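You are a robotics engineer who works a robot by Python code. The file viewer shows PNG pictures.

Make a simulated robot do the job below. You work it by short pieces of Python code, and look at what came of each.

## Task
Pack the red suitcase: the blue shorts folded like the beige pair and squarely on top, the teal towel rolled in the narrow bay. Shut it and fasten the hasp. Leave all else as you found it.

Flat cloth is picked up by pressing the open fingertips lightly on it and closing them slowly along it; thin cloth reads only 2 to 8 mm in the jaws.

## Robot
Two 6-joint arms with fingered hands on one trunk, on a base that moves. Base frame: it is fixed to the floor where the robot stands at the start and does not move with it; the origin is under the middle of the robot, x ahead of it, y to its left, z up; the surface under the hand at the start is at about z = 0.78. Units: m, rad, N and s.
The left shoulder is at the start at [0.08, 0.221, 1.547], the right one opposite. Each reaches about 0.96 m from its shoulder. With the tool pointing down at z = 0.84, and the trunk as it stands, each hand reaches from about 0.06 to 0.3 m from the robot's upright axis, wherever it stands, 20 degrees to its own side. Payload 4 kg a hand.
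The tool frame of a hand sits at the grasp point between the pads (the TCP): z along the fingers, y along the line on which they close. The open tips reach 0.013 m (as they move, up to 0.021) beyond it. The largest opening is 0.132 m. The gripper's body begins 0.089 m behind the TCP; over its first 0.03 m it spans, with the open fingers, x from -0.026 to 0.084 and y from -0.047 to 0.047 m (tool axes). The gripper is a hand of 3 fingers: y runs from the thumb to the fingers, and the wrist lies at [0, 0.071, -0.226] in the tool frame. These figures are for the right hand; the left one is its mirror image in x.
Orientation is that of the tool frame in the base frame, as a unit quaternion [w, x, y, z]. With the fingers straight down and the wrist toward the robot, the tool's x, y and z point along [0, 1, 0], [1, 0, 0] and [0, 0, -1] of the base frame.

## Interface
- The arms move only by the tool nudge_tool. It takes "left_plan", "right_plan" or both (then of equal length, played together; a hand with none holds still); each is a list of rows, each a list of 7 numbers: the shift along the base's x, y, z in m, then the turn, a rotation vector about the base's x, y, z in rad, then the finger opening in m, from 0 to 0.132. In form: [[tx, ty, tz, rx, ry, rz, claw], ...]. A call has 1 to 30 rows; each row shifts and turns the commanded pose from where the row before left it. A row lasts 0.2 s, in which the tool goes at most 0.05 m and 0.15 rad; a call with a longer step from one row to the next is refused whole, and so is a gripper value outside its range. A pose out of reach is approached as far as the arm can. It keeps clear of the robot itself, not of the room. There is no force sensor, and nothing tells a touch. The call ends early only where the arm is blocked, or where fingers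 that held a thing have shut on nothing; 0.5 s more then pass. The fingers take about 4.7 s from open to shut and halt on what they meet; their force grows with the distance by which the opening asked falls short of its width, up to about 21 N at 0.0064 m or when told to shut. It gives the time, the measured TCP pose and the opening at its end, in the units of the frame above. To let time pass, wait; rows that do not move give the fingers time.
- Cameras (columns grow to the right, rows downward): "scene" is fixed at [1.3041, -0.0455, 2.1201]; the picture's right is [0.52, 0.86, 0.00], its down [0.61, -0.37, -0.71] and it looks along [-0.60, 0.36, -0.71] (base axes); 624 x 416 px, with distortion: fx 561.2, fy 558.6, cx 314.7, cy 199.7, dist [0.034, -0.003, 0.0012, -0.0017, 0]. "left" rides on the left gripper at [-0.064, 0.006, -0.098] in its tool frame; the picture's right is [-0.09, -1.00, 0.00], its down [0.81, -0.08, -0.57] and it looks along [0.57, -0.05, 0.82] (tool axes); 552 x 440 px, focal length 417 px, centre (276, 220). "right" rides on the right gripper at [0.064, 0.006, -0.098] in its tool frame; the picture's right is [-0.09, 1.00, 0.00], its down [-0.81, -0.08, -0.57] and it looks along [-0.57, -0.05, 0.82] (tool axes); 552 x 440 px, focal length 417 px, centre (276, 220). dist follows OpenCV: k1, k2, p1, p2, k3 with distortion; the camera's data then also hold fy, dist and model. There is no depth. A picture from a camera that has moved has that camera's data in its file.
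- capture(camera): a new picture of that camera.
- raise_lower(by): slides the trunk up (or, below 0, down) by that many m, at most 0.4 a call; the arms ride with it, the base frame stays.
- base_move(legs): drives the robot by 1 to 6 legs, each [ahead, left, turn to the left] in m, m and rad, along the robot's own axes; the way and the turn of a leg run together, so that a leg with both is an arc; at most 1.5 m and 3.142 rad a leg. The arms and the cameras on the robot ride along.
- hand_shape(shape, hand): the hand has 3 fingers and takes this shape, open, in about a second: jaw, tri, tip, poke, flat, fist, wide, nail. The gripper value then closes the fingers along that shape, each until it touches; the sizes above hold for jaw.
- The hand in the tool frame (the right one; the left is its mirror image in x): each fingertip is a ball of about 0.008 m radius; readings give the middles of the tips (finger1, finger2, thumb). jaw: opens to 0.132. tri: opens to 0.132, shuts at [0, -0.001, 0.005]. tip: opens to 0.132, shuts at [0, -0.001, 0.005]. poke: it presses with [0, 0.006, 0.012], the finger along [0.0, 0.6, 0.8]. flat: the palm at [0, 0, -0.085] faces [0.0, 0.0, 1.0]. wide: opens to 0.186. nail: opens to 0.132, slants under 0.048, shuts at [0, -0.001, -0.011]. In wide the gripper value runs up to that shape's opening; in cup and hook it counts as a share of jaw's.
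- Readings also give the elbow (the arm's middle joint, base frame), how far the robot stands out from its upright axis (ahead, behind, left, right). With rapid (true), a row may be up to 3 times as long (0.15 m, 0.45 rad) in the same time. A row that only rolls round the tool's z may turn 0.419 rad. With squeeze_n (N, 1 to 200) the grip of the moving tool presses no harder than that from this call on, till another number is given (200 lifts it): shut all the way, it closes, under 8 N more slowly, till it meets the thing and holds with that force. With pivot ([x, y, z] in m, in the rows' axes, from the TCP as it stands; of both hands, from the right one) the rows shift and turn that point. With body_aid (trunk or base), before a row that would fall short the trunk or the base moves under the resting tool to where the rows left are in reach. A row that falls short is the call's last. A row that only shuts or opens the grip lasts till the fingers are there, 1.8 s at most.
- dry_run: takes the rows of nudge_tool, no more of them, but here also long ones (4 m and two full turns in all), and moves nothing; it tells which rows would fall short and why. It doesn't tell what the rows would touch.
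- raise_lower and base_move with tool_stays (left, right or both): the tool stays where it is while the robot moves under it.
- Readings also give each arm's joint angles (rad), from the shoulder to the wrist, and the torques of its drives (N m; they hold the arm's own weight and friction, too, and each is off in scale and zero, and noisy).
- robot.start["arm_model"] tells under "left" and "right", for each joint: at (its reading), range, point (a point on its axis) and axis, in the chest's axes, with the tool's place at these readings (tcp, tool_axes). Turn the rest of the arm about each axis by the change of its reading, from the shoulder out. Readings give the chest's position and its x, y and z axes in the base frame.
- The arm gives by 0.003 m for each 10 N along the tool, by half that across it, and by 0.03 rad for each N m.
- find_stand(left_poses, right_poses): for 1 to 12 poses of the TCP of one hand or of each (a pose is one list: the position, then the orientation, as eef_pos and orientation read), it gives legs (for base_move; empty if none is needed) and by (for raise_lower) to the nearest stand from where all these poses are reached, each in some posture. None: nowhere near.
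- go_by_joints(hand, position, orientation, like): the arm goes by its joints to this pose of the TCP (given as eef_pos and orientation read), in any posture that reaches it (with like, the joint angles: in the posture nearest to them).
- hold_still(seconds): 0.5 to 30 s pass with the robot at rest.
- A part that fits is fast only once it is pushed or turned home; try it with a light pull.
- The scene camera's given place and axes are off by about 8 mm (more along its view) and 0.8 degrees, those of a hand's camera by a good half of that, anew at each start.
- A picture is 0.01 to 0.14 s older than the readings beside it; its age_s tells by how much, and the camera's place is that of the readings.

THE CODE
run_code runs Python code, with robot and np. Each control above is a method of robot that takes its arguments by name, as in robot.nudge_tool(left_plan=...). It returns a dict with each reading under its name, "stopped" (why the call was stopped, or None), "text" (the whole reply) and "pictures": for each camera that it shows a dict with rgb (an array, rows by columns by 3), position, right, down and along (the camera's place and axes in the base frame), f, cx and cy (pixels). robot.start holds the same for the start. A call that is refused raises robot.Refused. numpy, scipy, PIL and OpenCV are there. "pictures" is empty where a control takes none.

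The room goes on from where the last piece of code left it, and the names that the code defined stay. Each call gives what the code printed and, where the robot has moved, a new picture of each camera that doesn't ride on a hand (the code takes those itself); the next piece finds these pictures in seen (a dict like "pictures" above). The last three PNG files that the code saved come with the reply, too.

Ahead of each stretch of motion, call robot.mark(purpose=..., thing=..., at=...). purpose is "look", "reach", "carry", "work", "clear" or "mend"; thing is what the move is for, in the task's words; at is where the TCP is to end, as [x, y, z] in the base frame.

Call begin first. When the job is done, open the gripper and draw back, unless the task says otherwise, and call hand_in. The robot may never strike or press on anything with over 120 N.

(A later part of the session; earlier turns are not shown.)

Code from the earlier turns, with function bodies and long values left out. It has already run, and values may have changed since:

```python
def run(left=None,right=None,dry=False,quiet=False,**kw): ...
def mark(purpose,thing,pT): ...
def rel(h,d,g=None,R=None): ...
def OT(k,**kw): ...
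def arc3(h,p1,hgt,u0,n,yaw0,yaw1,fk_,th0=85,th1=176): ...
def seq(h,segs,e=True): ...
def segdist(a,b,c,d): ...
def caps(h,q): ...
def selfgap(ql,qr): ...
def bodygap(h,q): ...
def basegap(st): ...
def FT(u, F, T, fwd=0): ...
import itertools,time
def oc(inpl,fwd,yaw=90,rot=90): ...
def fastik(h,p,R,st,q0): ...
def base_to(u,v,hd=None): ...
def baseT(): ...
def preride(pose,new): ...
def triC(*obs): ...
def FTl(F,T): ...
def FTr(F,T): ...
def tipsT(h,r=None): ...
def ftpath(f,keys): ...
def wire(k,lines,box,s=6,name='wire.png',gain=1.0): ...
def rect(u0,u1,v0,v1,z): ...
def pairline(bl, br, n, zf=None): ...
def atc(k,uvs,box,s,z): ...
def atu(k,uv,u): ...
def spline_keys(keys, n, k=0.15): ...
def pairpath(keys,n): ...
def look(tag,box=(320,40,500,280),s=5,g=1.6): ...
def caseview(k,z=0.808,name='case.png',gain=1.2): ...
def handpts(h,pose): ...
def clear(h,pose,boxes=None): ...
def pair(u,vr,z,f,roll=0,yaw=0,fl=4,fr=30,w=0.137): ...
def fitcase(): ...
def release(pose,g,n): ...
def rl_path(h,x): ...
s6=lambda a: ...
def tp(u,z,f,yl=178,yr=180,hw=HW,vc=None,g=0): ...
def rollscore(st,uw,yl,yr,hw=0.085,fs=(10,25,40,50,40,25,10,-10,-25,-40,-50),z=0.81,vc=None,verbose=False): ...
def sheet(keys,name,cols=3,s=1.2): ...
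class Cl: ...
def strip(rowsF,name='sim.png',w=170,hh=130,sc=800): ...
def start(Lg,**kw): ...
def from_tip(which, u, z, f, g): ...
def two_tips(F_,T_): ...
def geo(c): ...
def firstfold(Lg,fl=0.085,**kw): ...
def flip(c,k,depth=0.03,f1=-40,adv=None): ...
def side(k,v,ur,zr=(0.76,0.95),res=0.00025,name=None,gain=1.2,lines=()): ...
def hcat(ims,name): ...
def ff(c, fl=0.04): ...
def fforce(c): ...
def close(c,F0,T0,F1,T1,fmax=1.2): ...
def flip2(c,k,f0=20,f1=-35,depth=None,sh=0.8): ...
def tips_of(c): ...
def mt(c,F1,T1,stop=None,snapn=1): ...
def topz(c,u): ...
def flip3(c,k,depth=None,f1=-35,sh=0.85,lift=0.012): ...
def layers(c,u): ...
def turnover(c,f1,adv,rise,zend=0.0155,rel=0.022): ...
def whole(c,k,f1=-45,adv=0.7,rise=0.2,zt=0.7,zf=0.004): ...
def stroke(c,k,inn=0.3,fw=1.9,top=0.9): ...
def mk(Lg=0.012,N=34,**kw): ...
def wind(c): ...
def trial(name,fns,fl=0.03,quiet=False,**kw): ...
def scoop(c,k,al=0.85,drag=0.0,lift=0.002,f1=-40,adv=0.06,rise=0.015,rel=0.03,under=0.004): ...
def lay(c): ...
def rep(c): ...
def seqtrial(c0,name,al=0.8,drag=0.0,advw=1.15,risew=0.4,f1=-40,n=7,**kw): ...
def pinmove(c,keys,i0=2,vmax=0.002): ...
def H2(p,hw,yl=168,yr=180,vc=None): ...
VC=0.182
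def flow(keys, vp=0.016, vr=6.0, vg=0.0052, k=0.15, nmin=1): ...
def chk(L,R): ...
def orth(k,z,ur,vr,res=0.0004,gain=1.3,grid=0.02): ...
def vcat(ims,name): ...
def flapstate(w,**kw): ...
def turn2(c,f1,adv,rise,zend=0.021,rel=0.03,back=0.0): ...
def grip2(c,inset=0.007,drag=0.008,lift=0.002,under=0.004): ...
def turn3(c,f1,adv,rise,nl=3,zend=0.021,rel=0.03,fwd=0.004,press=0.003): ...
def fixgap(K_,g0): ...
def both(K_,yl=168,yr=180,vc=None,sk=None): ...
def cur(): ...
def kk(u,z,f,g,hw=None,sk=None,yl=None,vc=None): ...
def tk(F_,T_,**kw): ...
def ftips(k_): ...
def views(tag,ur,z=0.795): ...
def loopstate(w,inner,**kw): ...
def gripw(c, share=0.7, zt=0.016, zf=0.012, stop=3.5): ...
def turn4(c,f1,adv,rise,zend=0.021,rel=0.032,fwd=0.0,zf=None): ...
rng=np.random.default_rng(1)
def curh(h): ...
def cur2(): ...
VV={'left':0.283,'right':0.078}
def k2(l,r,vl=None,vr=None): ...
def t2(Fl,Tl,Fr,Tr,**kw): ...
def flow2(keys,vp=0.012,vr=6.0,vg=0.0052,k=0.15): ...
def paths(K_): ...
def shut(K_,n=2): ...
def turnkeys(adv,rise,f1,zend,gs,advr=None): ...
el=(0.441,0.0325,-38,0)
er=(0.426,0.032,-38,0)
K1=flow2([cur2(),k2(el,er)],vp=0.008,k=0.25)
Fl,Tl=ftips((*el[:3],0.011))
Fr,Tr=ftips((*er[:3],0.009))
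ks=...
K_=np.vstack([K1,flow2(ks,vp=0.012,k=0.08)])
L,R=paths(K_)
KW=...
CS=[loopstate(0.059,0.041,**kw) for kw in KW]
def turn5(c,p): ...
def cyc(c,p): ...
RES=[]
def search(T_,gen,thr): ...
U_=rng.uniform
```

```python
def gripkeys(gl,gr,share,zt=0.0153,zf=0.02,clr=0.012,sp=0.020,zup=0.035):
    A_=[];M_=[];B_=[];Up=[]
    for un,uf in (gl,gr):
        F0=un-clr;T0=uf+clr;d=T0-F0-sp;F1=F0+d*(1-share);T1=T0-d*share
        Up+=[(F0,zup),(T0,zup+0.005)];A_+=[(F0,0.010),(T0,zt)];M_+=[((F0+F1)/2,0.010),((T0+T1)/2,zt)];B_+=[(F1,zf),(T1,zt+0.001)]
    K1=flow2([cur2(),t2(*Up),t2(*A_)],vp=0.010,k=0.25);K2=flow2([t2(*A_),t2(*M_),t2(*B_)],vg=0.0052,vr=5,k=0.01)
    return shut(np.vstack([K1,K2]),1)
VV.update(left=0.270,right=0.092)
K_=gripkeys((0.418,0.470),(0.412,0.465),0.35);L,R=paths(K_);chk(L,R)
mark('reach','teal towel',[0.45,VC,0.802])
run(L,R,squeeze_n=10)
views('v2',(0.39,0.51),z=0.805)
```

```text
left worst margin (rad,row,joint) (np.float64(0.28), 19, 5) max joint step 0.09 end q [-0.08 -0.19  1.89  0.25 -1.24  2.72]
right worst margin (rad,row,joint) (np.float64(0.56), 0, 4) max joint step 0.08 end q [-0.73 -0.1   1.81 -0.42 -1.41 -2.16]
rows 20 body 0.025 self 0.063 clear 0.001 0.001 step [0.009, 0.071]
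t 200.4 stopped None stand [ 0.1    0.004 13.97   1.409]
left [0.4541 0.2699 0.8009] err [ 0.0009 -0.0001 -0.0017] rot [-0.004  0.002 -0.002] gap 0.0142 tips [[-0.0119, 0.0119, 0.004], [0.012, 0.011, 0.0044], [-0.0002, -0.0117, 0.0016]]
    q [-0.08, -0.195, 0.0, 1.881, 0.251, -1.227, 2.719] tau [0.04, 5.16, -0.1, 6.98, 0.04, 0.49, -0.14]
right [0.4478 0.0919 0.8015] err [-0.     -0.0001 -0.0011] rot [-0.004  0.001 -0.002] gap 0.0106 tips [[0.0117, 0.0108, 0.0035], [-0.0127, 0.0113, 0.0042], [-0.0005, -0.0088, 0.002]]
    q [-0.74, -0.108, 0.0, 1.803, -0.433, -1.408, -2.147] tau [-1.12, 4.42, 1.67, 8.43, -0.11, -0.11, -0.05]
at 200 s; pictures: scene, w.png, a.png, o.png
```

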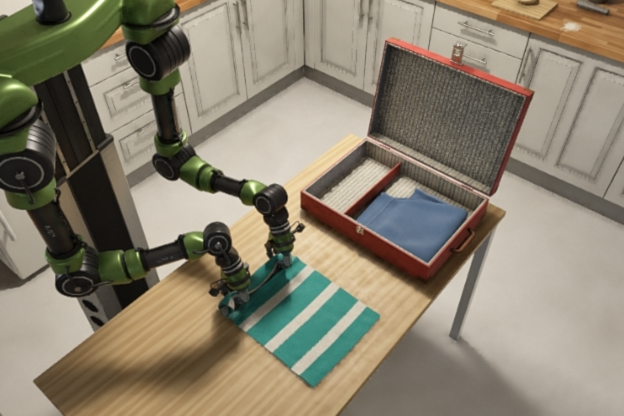

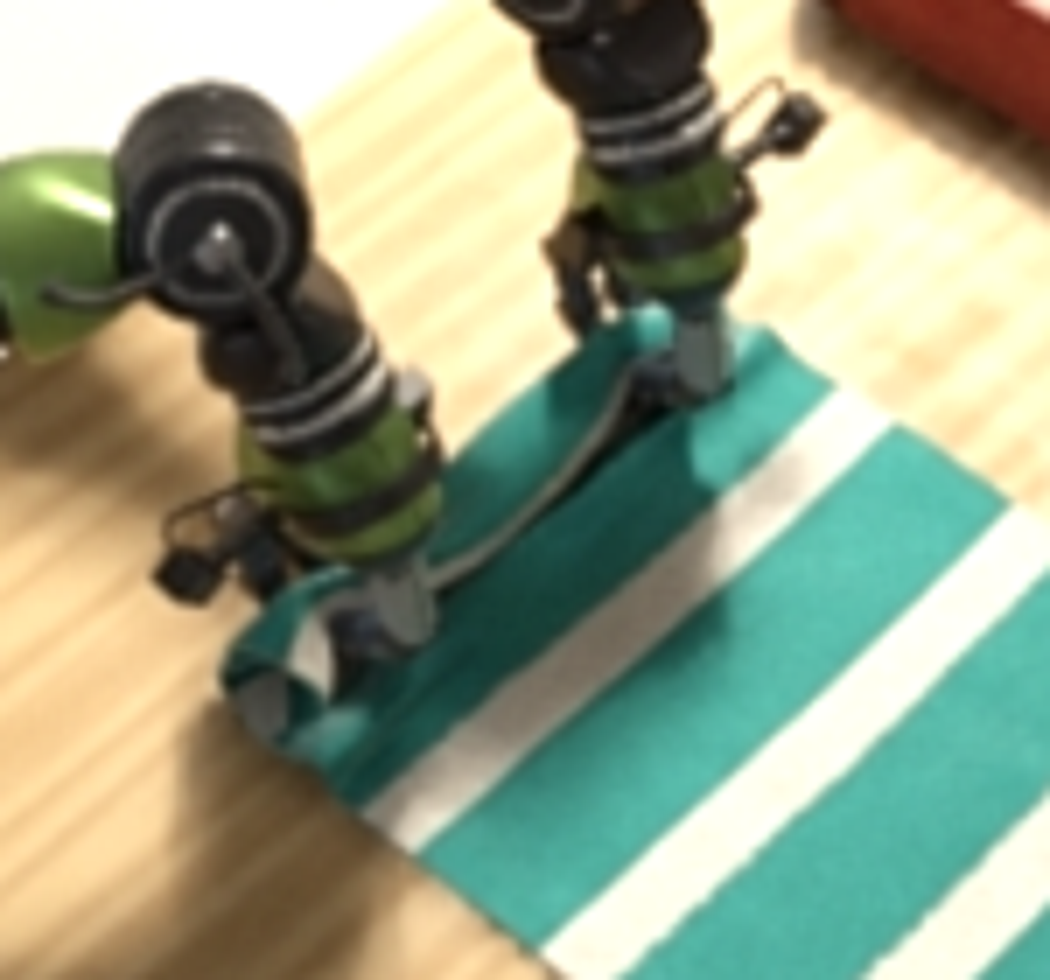

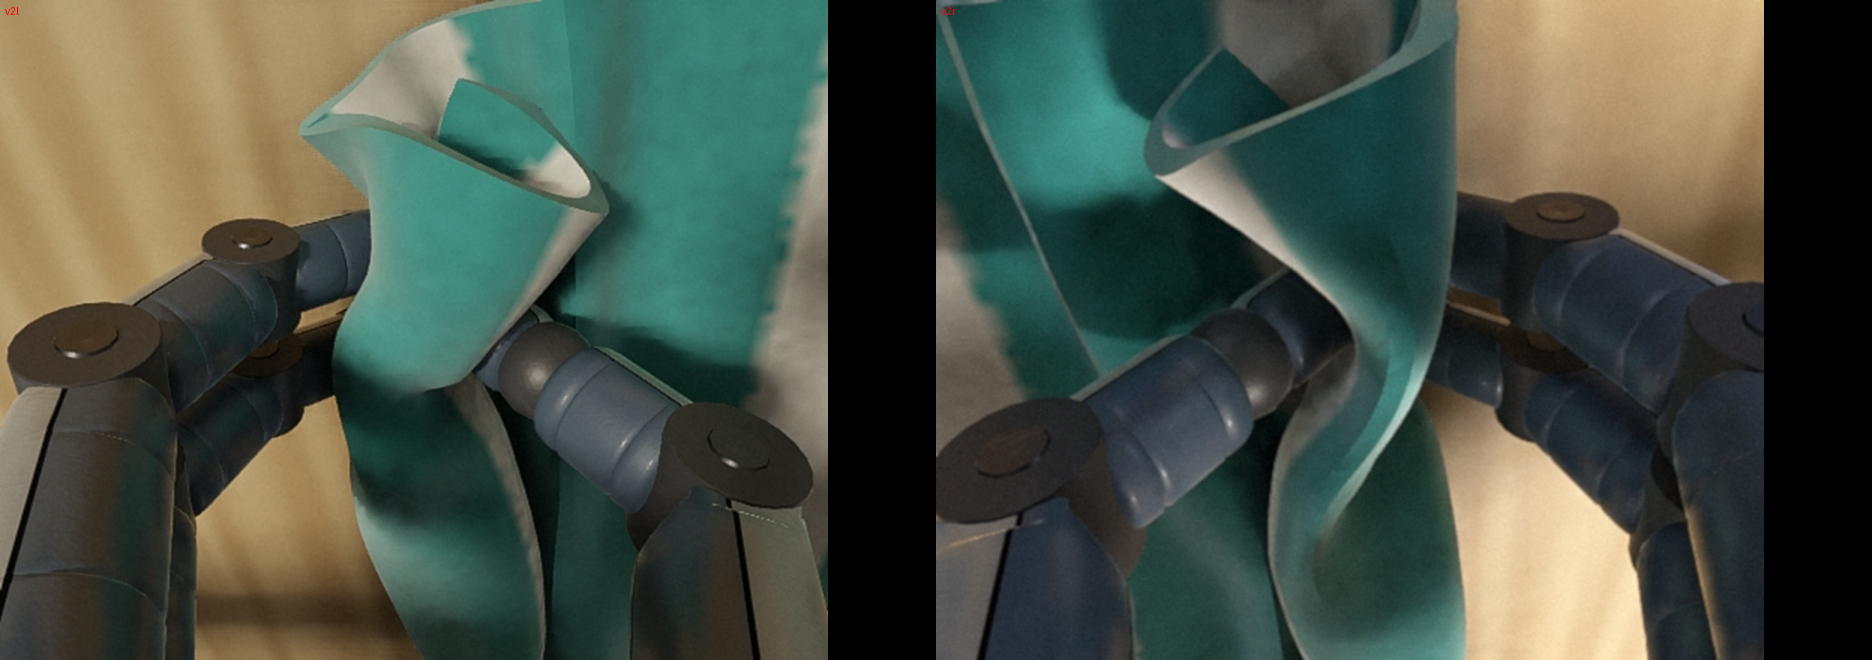

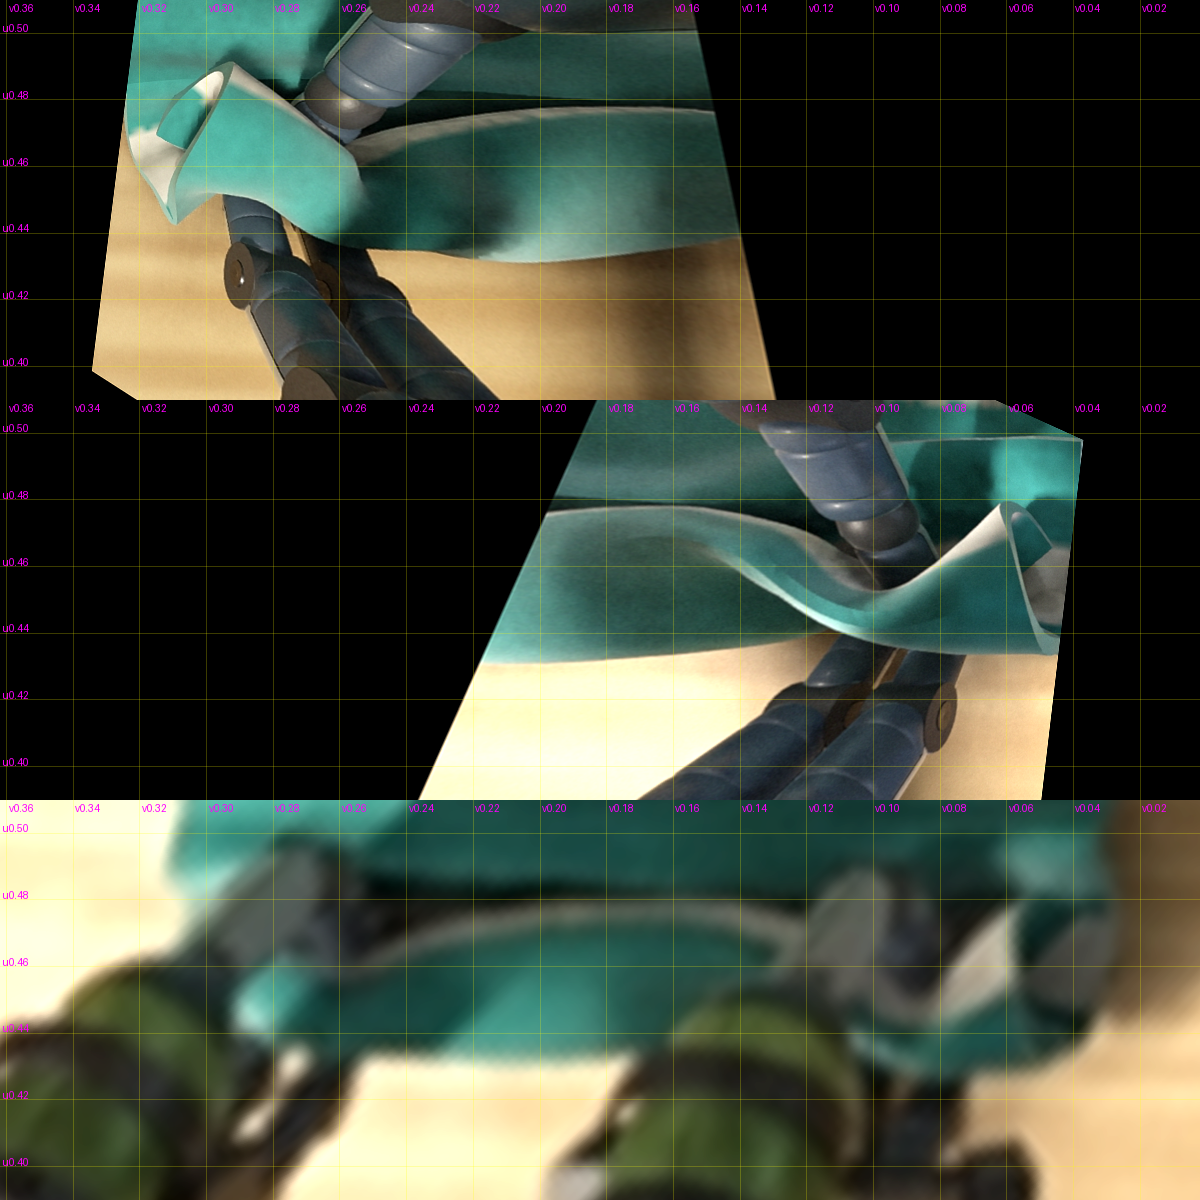

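```python
K_=flow2([cur2(),k2((0.440,0.026,-16,0),(0.433,0.026,-16,0)),k2((0.433,0.031,-27,0),(0.426,0.031,-27,0)),k2((0.442,0.0335,-40,0),(0.435,0.033,-40,0))],vp=0.007,k=0.2)
L,R=paths(K_);chk(L,R)
mark('work','teal towel',[0.44,VC,0.813])
run(L,R)
views('v3',(0.39,0.51),z=0.805)
```

```text
left worst margin (rad,row,joint) (np.float64(0.15), 7, 5) max joint step 0.1 end q [-0.12  0.09  1.57  0.16 -1.7   2.85]
right worst margin (rad,row,joint) (np.float64(0.34), 7, 4) max joint step 0.09 end q [-0.52  0.08  1.59  0.   -1.67 -2.38]
rows 8 body 0.011 self 0.059 clear 0.008 0.008 step [0.005, 0.097]
t 202.7 stopped None stand [ 0.101  0.004 13.975  1.409]
left [0.4426 0.2695 0.8123] err [ 0.0006 -0.0005 -0.0012] rot [-0.002  0.006  0.001] gap 0.0109 tips [[-0.0118, 0.0101, 0.0037], [0.012, 0.011, 0.0044], [-0.0005, -0.011, 0.0024]]
    q [-0.124, 0.087, 0.0, 1.566, 0.155, -1.689, 2.85] tau [-0.09, 11.44, 0.39, 6.42, -0.13, -0.19, -0.02]
right [0.4345 0.0912 0.8126] err [-0.0005 -0.0008 -0.0004] rot [-0.004  0.001 -0.002] gap 0.0086 tips [[0.012, 0.0103, 0.0054], [-0.0118, 0.0123, 0.0053], [0.0001, -0.0078, 0.0018]]
    q [-0.522, 0.07, 0.0, 1.593, -0.003, -1.665, -2.374] tau [-0.75, 8.81, 1.65, 8.02, 0.36, -0.45, -0.13]
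at 203 s; pictures: scene, w.png, a.png, o.png
```

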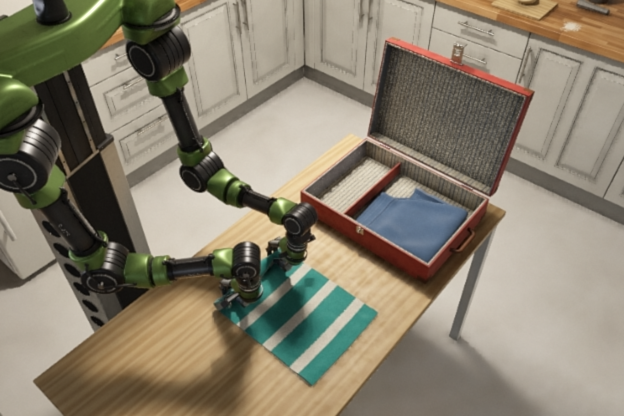

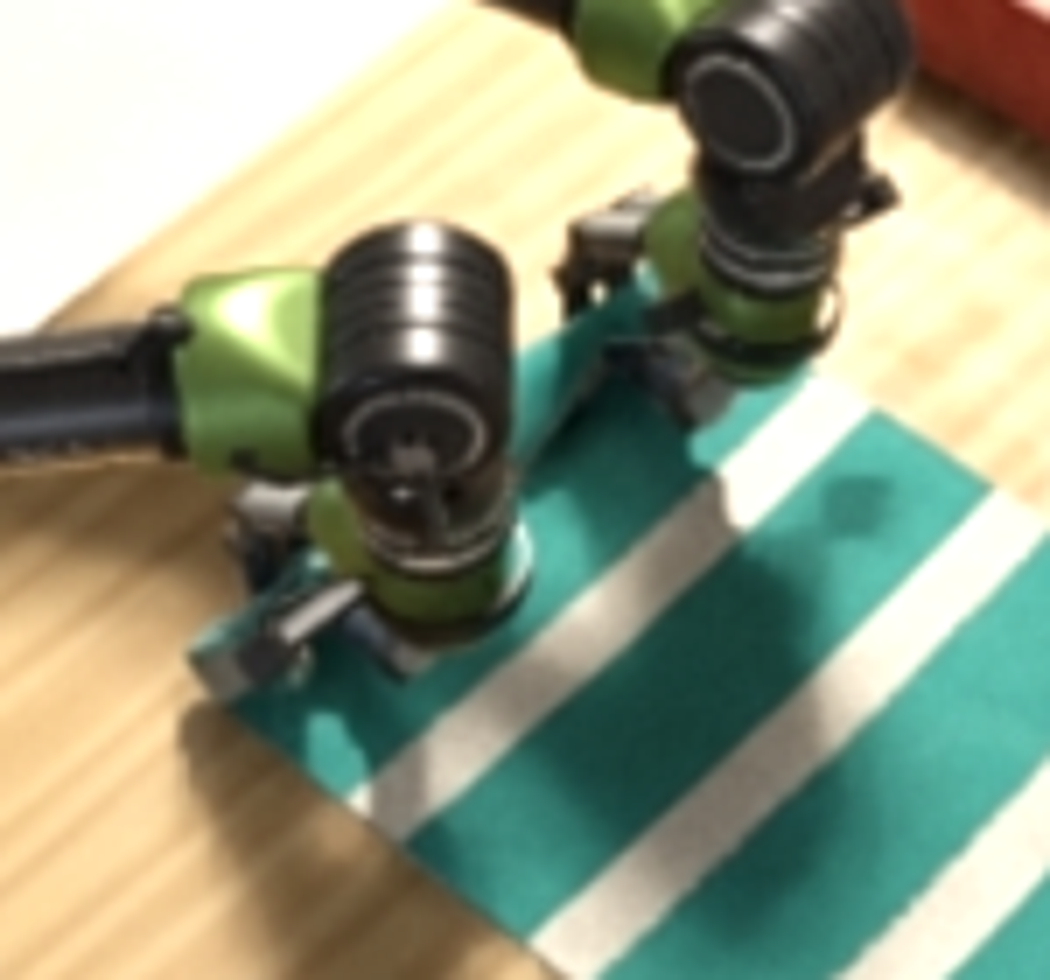

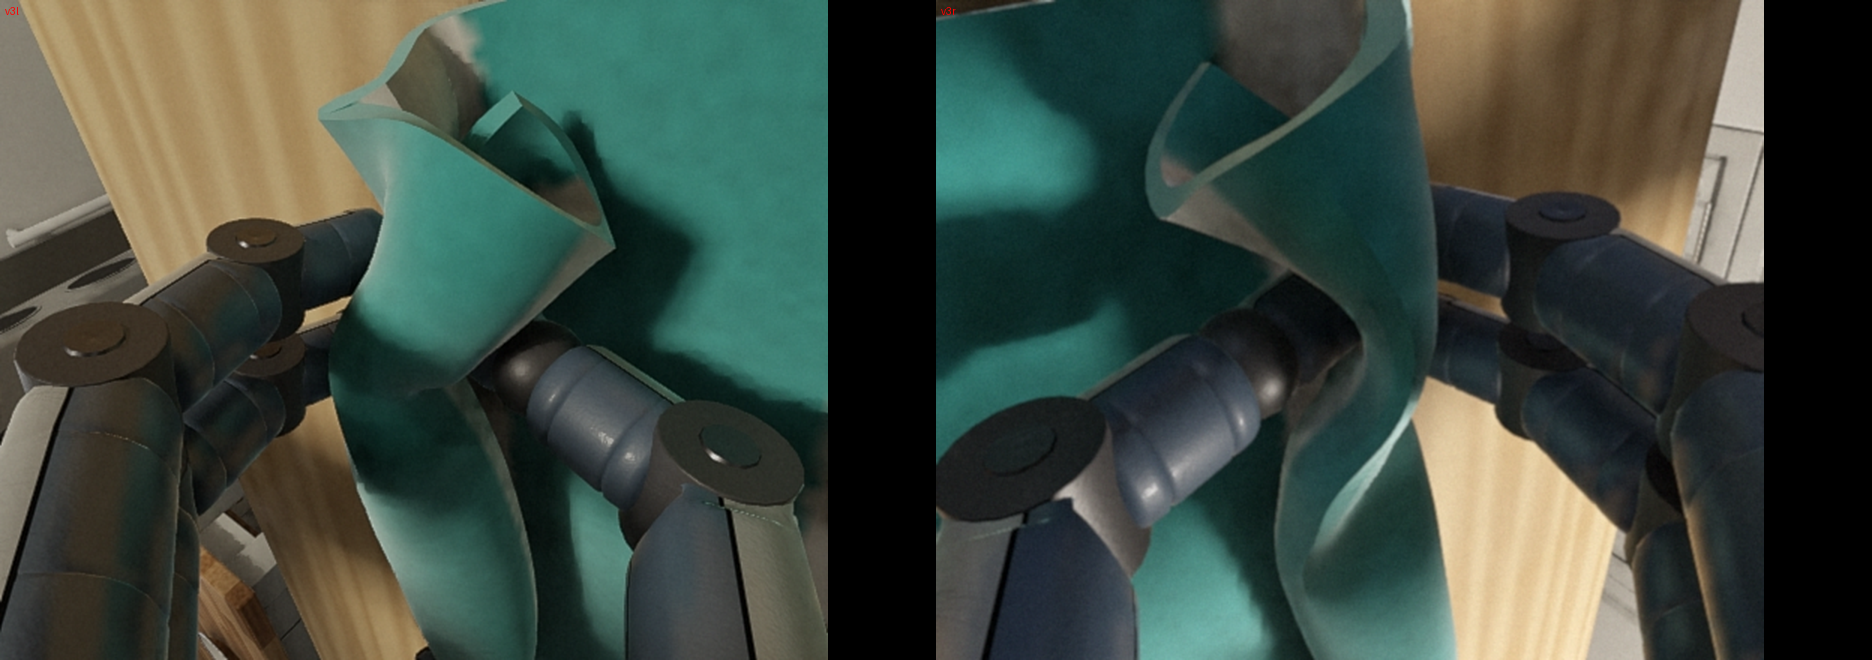

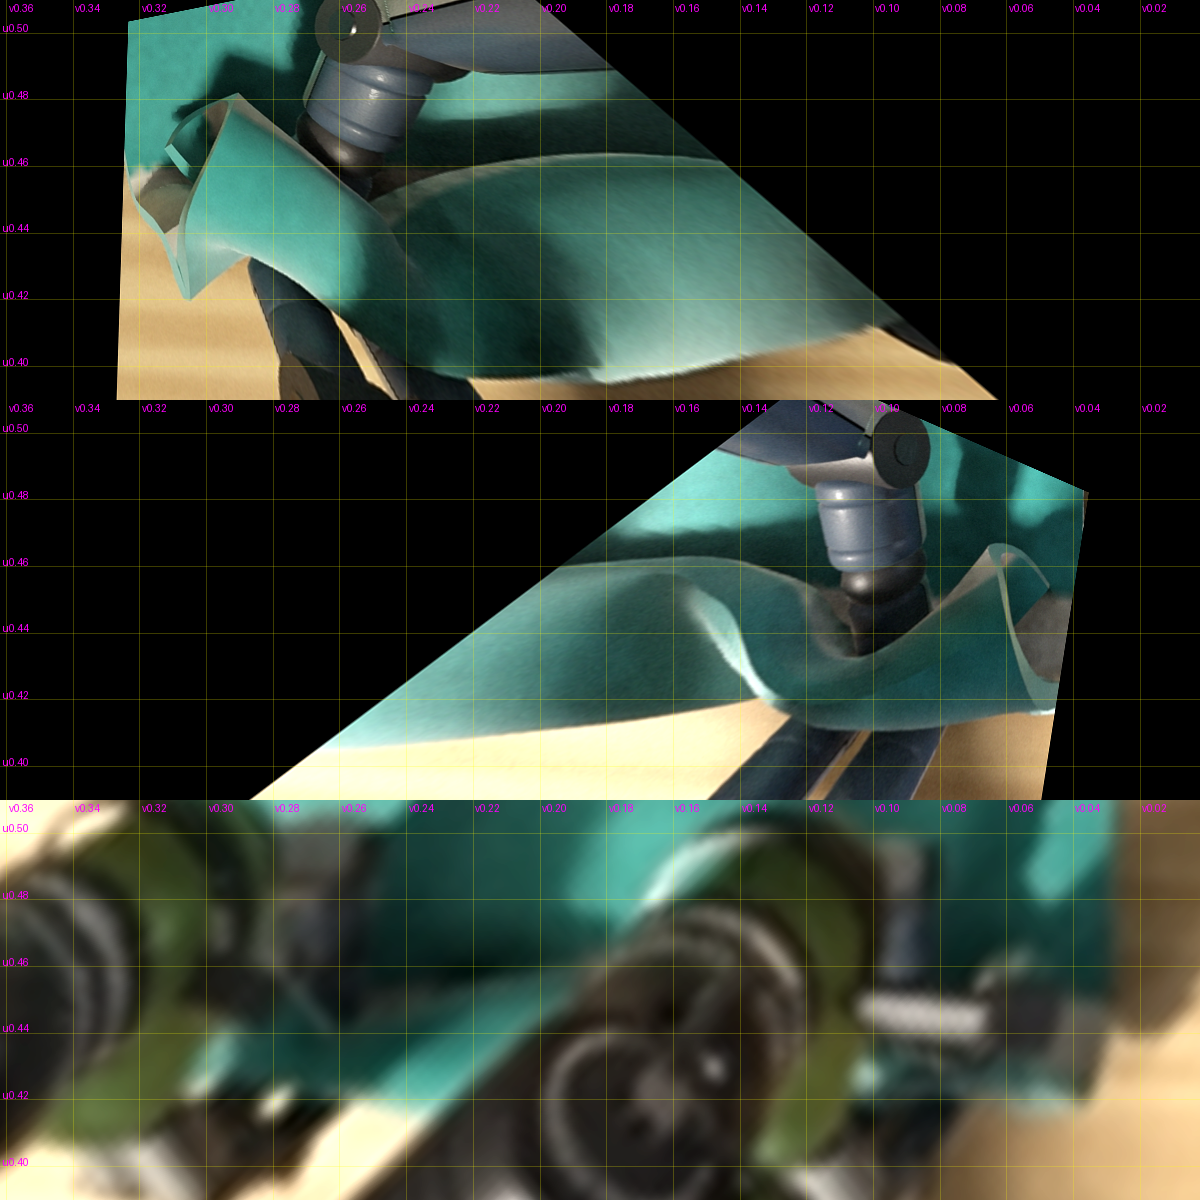

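```python
def fromcurve(P_,**kw):
    c=Cl(Ltot=0.497,**kw);c.kf=500.;c.kc=6000.;P_=np.array(P_,float);d=np.r_[0,np.cumsum(np.linalg.norm(np.diff(P_,axis=0),axis=1))];s_=np.arange(c.N)*c.l
    c.x=np.c_[np.interp(s_,d,P_[:,0]),np.interp(s_,d,P_[:,1])];return c
def seamstate(**kw):
    P_=[(0.003,0.011),(0.003,0.03),(0.008,0.05),(0.007,0.064),(0,0.069),(-0.007,0.064),(-0.008,0.05),(-0.003,0.03),(-0.003,0.008),(0.002,0.0023),(0.7,0.0023)]
    c=fromcurve(P_,**kw);c.hp=(0,0.027,0,0.0105);c.S=c.digits(*c.hp);c.move([(0,0.027,0,0.0065)],snapn=0);c.move([(-0.008,0.030,-25,0.0065),(0.0,0.033,-40,0.0065)],snapn=0);c.rest(5);return c
def circ(c):
    x=c.x;p=x[1];j=np.arange(c.N)[int(0.07/c.l):];k=j[np.argmin(np.linalg.norm(x[j]-p,axis=1)+ (x[j,1]>0.004)*1)];return (k-1)*c.l+(p[0]-x[k,0])
KW=(dict(N=34,Lg=0.012,t=0.0046,mu_c=0.7,mu_t=0.3,mu_f=1.6),dict(N=41,Lg=0.012,t=0.0046,mu_c=0.5,mu_t=0.3,mu_f=1.6),dict(N=49,Lg=0.012,t=0.0046,mu_c=0.8,mu_t=0.35,mu_f=1.6))
CS=[seamstate(**kw) for kw in KW];rowsF=[];t0=time.time()
VAR=[[((-0.008,0.028),(0.022,0.0205)),((-0.004,0.023),(0.05,0.02))],
     [((-0.008,0.022),(0.014,0.0165)),((0.004,0.021),(0.028,0.0165)),((0.006,0.021),(0.055,0.0165))],
     [((-0.014,0.019),(0.008,0.0165)),((-0.002,0.022),(0.025,0.0165)),((0.006,0.022),(0.055,0.0165))],
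     [((-0.012,0.030),(0.009,0.0165)),((-0.004,0.032),(0.022,0.0165)),((0.002,0.0215),(0.032,0.0165)),((0.002,0.0215),(0.055,0.0165))],
     [((-0.020,0.026),(0.002,0.0165)),((-0.016,0.026),(0.022,0.0165)),((-0.004,0.026),(0.05,0.0165))]]
for var in VAR:
    F_=[];o=[]
    for c0 in CS:
        c=c0.copy();c.frames=[]
        for F1,T1 in var: mt(c,F1,T1)
        F0,T0=tips_of(c);mt(c,F0+[0,0.03],T0+[0.008,0.035],snapn=0);c.rest(12);F_+=c.frames[:1]+c.frames[-2:];o.append(rep(c)+' C%d'%(circ(c)*1000))
    rowsF.append(F_);print(o)
rowsF.append([c.frames[-1] for c in CS]);strip(rowsF,'s1.png',w=170,hh=120,sc=1300);print(time.time()-t0)
```

```text
['360 n2.43 w84 h14 C174', '213 n2.94 w63 h18 C165', '360 n2.40 w80 h17 C183']
['204 n2.92 w70 h18 C177', '360 n2.30 w95 h17 C200', '360 n2.84 w65 h16 C144']
['204 n2.92 w70 h18 C177', '189 n2.85 w78 h21 C199', '360 n2.32 w94 h15 C198']
['201 n2.88 w71 h17 C178', '180 n2.06 w116 h13 C216', '360 n2.42 w80 h16 C178']
['204 n2.92 w70 h19 C177', '360 n2.37 w81 h18 C175', '360 n2.59 w65 h17 C145']
19.622479677200317
at 203 s; pictures: s1.png
```

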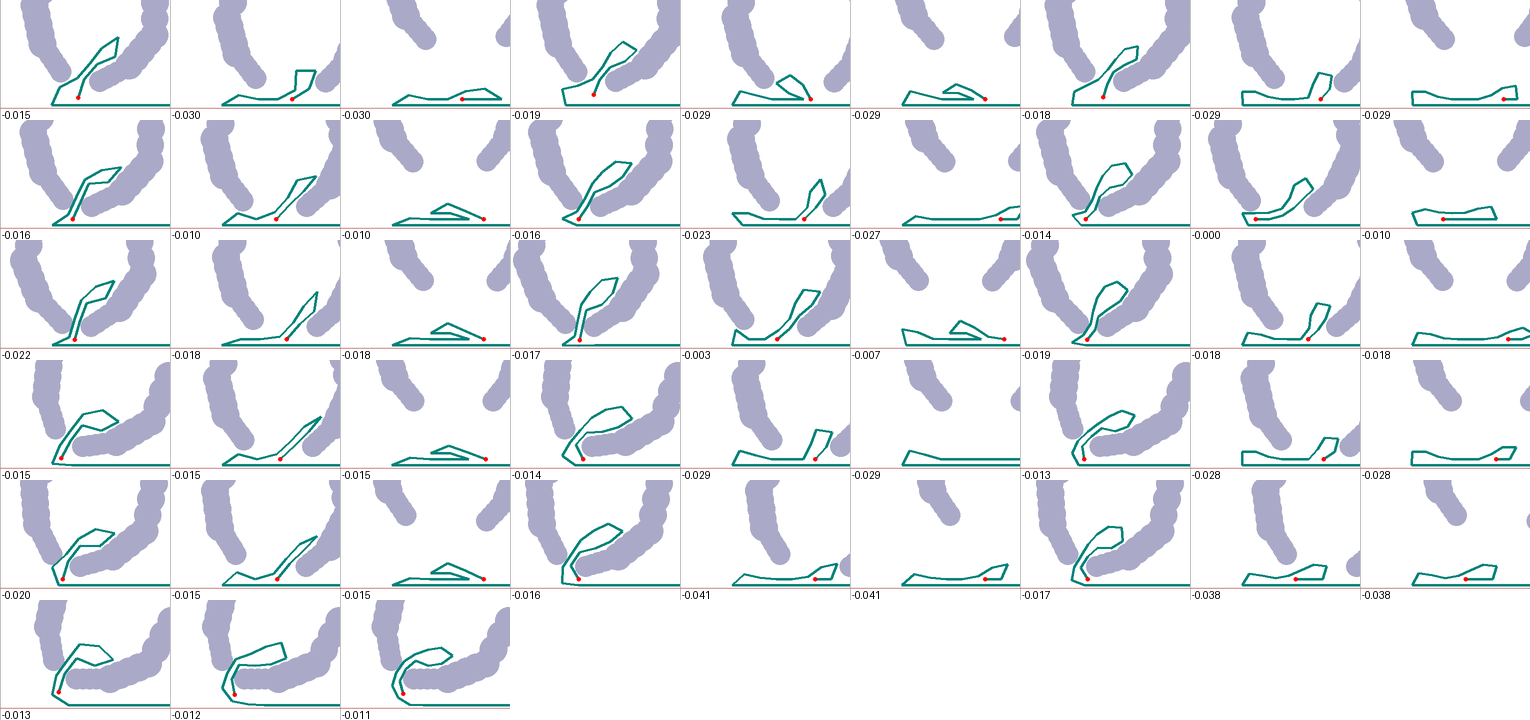

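```python
Tl=ftips((*curh('left')[:3],0.011))[1];Tr=ftips((*curh('right')[:3],0.009))[1];print(Tl,Tr)
def thk(Tl,Tr,f,g,vl,vr): return k2(from_tip('t',*Tl,f,g),from_tip('t',*Tr,f,g),vl=vl,vr=vr)
c_=cur2();c_[3]=0.012;c_[9]=0.0105
ks=[c_,thk(Tl,Tr,-38,0.021,0.271,0.091),thk(Tl-[0.001,0],Tr-[0.001,0],-35,0.034,0.305,0.060),thk(Tl-[0.001,0],Tr-[0.001,0],-32,0.046,0.344,0.024),thk(Tl+[0.012,0.016],Tr+[0.012,0.016],-18,0.054,0.350,0.018),thk(Tl+[0.022,0.034],Tr+[0.022,0.034],0,0.058,0.340,0.026)]
K_=flow2(ks,vp=0.011,k=0.08);L,R=paths(K_);chk(L,R);print([round(float(p[2]),4) for p in R])
mark('clear','teal towel',[0.44,VC,0.835])
run(L,R)
views('v4',(0.38,0.50),z=0.80)
```

```text
[0.4494 0.0214] [0.4417 0.0215]
left worst margin (rad,row,joint) (np.float64(0.15), 0, 5) max joint step 0.09 end q [ 0.22 -0.29  2.05  0.46 -1.24  2.41]
right worst margin (rad,row,joint) (np.float64(0.34), 3, 4) max joint step 0.11 end q [-0.8  -0.34  2.1  -0.6  -1.39 -2.1 ]
rows 16 body 0.011 self 0.059 clear 0.011 0.011 step [0.011, 0.113]
[0.0135, 0.0182, 0.0226, 0.0267, 0.0304, 0.034, 0.0373, 0.0404, 0.0434, 0.0465, 0.0501, 0.0533, 0.0533, 0.0568, 0.0568, 0.0568]
t 207.3 stopped None stand [ 0.1    0.004 13.975  1.409]
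left [0.4353 0.3399 0.8387] err [ 0.0008 -0.0001 -0.0012] rot [-0.     0.004  0.004] gap 0.0554 tips [[-0.0121, 0.0362, 0.005], [0.012, 0.0362, 0.0048], [0.0001, -0.0373, 0.0058]]
    q [0.211, -0.291, 0.0, 2.047, 0.452, -1.225, 2.407] tau [-0.32, 4.14, 0.2, 7.1, 0.23, 0.51, -0.02]
right [0.4262 0.0255 0.8381] err [-0.0005 -0.0005 -0.0019] rot [-0.003  0.    -0.004] gap 0.0561 tips [[0.0119, 0.0361, 0.0049], [-0.0121, 0.036, 0.0047], [-0.0002, -0.0371, 0.0037]]
    q [-0.803, -0.349, 0.0, 2.089, -0.604, -1.384, -2.086] tau [-0.77, 0.13, 1.75, 8.68, -0.18, 0.07, -0.11]
at 207 s; pictures: scene, w.png, a.png, o.png
```

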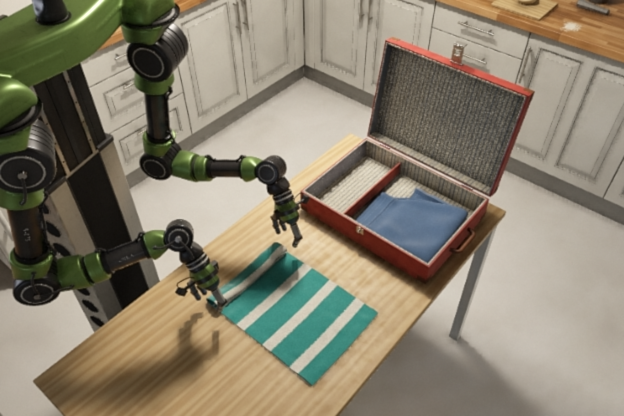

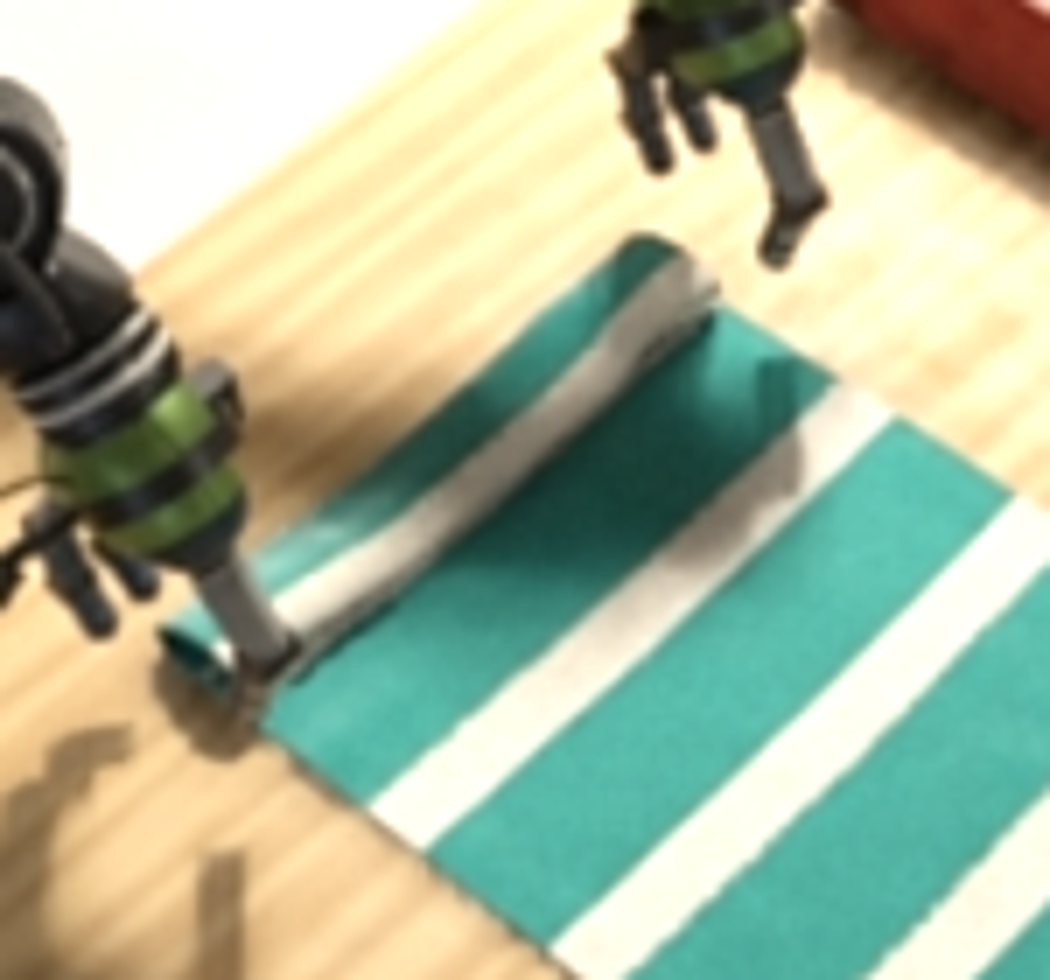

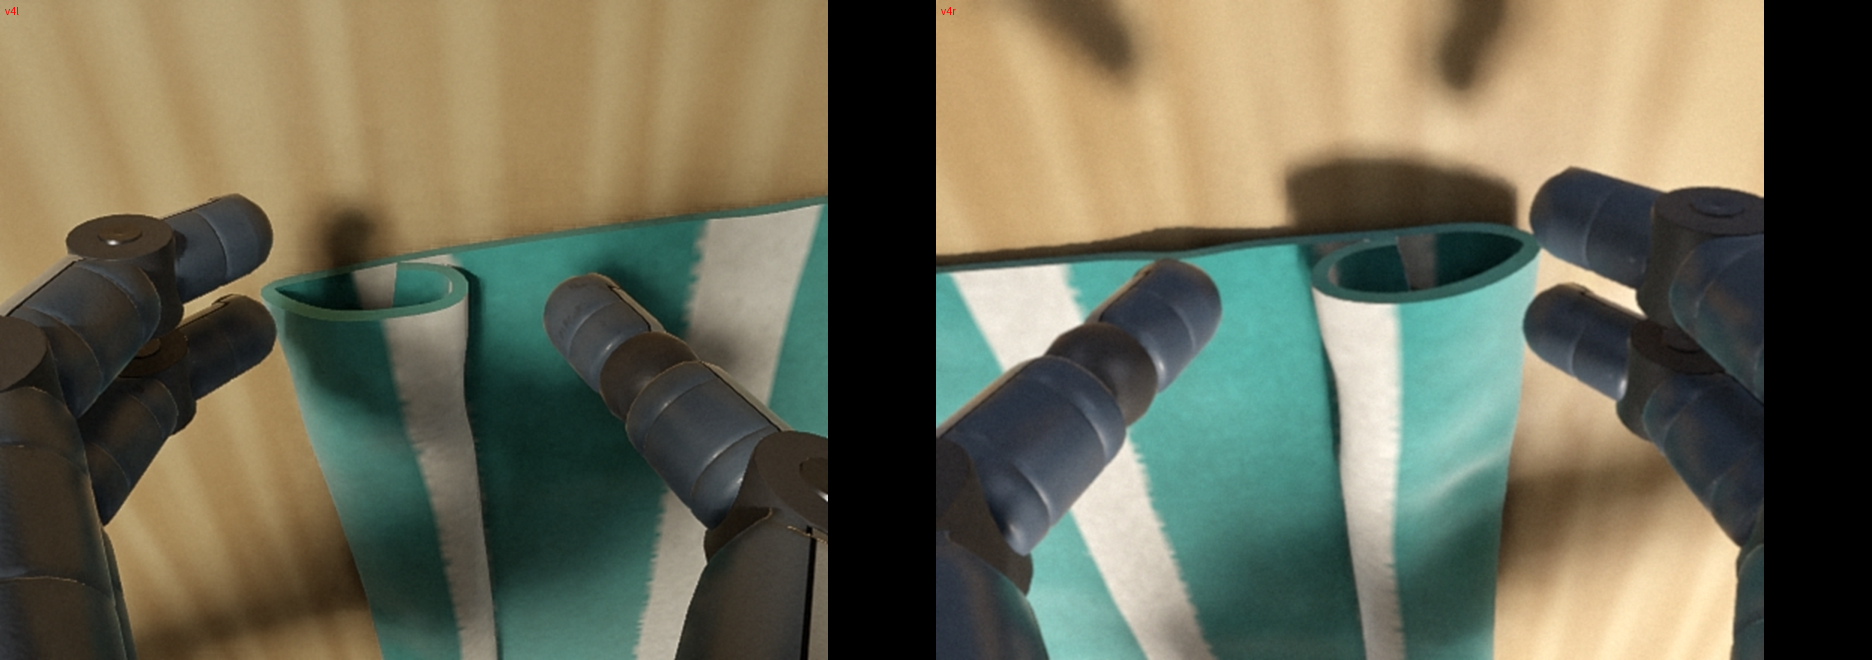

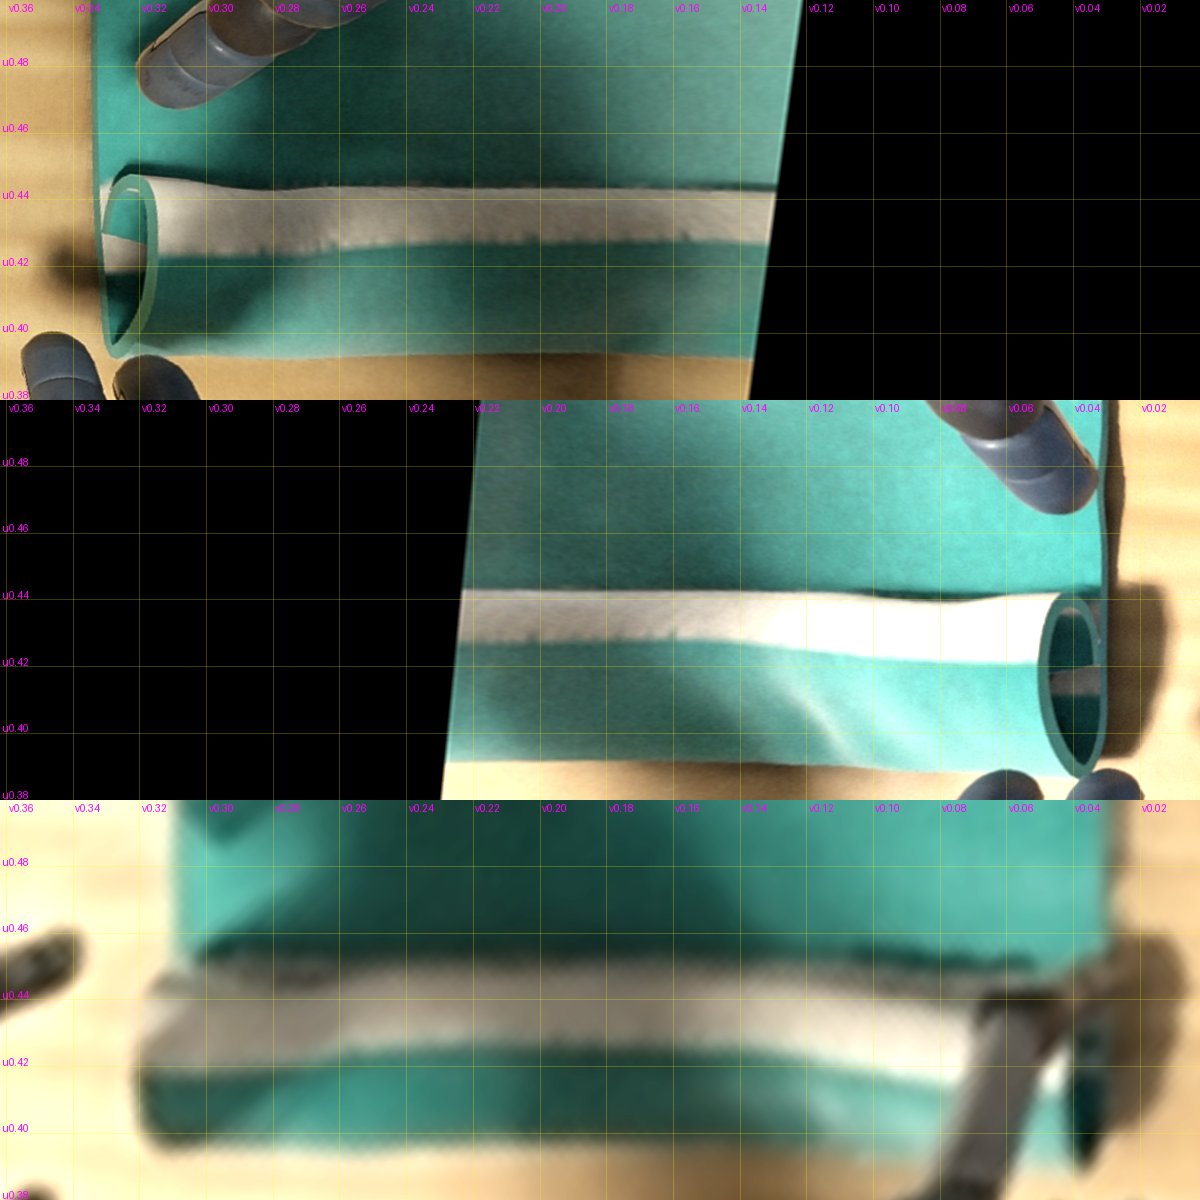

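```python
hcat([side('v4l',0.327,(0.375,0.475),zr=(0.77,0.83),res=0.00015,gain=1.6),side('v4r',0.0385,(0.375,0.475),zr=(0.77,0.83),res=0.00015,gain=1.6)],'a.png')
OT('v4s',z=0.785,ur=(0.33,0.85),vr=(-0.02,0.40),res=0.0007,name='o2.png',grid=0.05)
```

```text
at 207 s; pictures: a.png, o2.png
```

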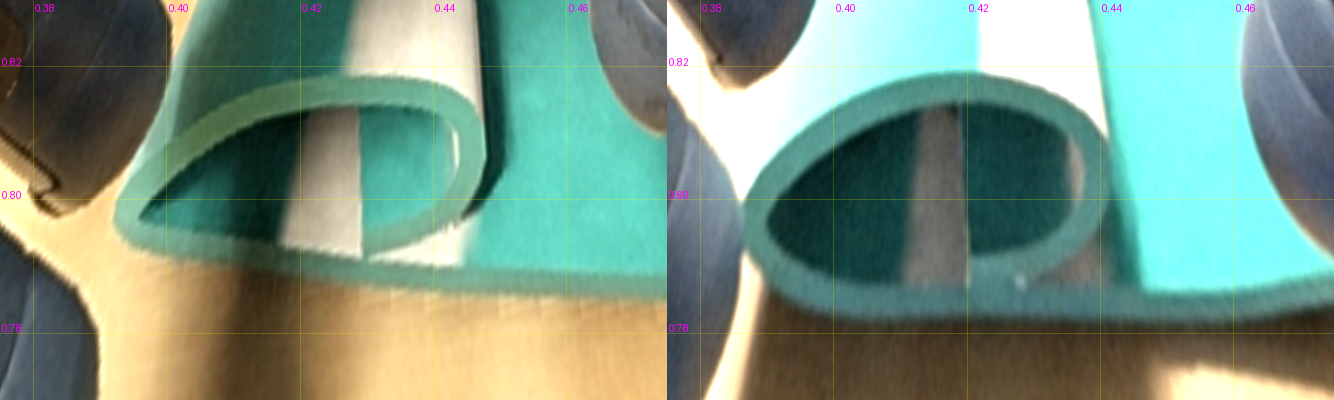

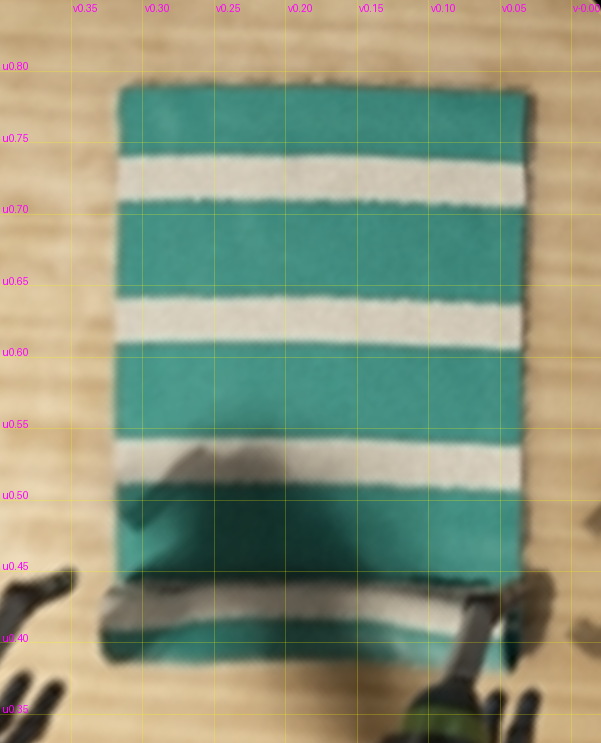

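```python
class Cl2(Cl):
    # adds bending friction (the towel keeps some of its shape)
    def sethyst(s,lf=0.015,ky=12.):
        s.Mf=s.rho*9.81*lf*lf/2;s.thy=ky*s.l;s.kj=s.Mf/s.thy;s.thp=s.ang(s.x)[1].copy();s.kb0=s.kb;s.kb=s.kb0+s.kj
    def ang(s,x):
        e,th=Cl.ang(s,x)
        if getattr(s,'on',False): th=th-s.kj/s.kb*s.thp
        return e,th
    def step(s,S=None,pins=None):
        s.on=True;Cl.step(s,S,pins);s.on=False;th=Cl.ang(s,s.x)[1];s.thp=np.clip(s.thp,th-s.thy,th+s.thy)
def tube(lf=0.016,**kw):
    c=Cl2(Ltot=0.497,**kw);c.kf=500.;c.kc=6000.;a,b=0.0255,0.0145
    an=np.linspace(-np.pi/2+0.15,1.5*np.pi,40);zc=c.t/2+b;P_=np.c_[0.027+a*np.cos(an),zc+b*np.sin(an)+c.t*np.linspace(1,0,40)];P_=np.vstack([P_,[0.7,c.t/2]])
    d=np.r_[0,np.cumsum(np.linalg.norm(np.diff(P_,axis=0),axis=1))];s_=np.arange(c.N)*c.l;c.x=np.c_[np.interp(s_,d,P_[:,0]),np.interp(s_,d,P_[:,1])];c.sethyst(lf);c.hp=(0,0.2,0,0.05);c.rest(30);return c
def plate(x,zc,f,g):
    # hand pose with the lower fingertip ball centre at height zc and the TCP at x
    p=from_tip('f' if f>0 else 't',0,zc,f,g);return (x,p[1],f,g)
def rollpass(c,h0,h1,trav=0.17,g=0.018,f1=32,start=-0.012):
    un,uf,hb=geo(c);uc=(un+uf)/2;x0=uc+start-(g/2+0.008)
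    c.hp=plate(x0-0.012,hb+0.016,0,g);c.S=c.digits(*c.hp);ks=[plate(x0,h0+0.008,0,g)]
    for s in (0.2,0.4,0.6,0.8,1): ks.append(plate(x0+trav*s,h0+(h1-h0)*s+0.008+0.002*max(0,(s-0.6)/0.4),f1*max(0,(s-0.55)/0.45),g))
    c.move(ks,vmax=0.002);e=c.hp;c.move([(e[0]+0.01,e[1]+0.035,e[2],g)],snapn=0,vmax=0.002);c.rest(12)
t0=time.time()
CS=[tube(lf,N=N,Lg=Lg,t=0.0045,mu_c=mc,mu_t=0.3,mu_f=1.5) for lf,N,Lg,mc in ((0.016,42,0.013,0.6),(0.008,42,0.02,0.6))];print([rep(c) for c in CS]);rowsF=[]
for c0 in CS:
    c=c0.copy();c.frames=[c0.frames[-1]]
    for h0,h1 in ((0.021,0.025),(0.027,0.031),(0.033,0.037)):
        rollpass(c,h0,h1);print(rep(c),np.round(geo(c),3),c.x[-1,0].round(3));rowsF.append(c.frames);c.frames=c.frames[-1:]
strip(rowsF,'s1.png',w=190,hh=120,sc=1200);print(time.time()-t0)
```

```text
['360 n2.85 w52 h24', '360 n3.04 w48 h31']
360 n2.83 w52 h19 [0.    0.053 0.02 ] 0.4
360 n2.84 w52 h19 [0.    0.053 0.02 ] 0.4
360 n2.85 w52 h19 [0.    0.052 0.02 ] 0.4
575 n4.26 w56 h31 [0.088 0.145 0.031] 0.4
733 n5.41 w55 h37 [0.149 0.205 0.037] 0.401
945 n6.39 w56 h40 [0.243 0.299 0.041] 0.438
6.16991400718689
at 207 s; pictures: s1.png
```

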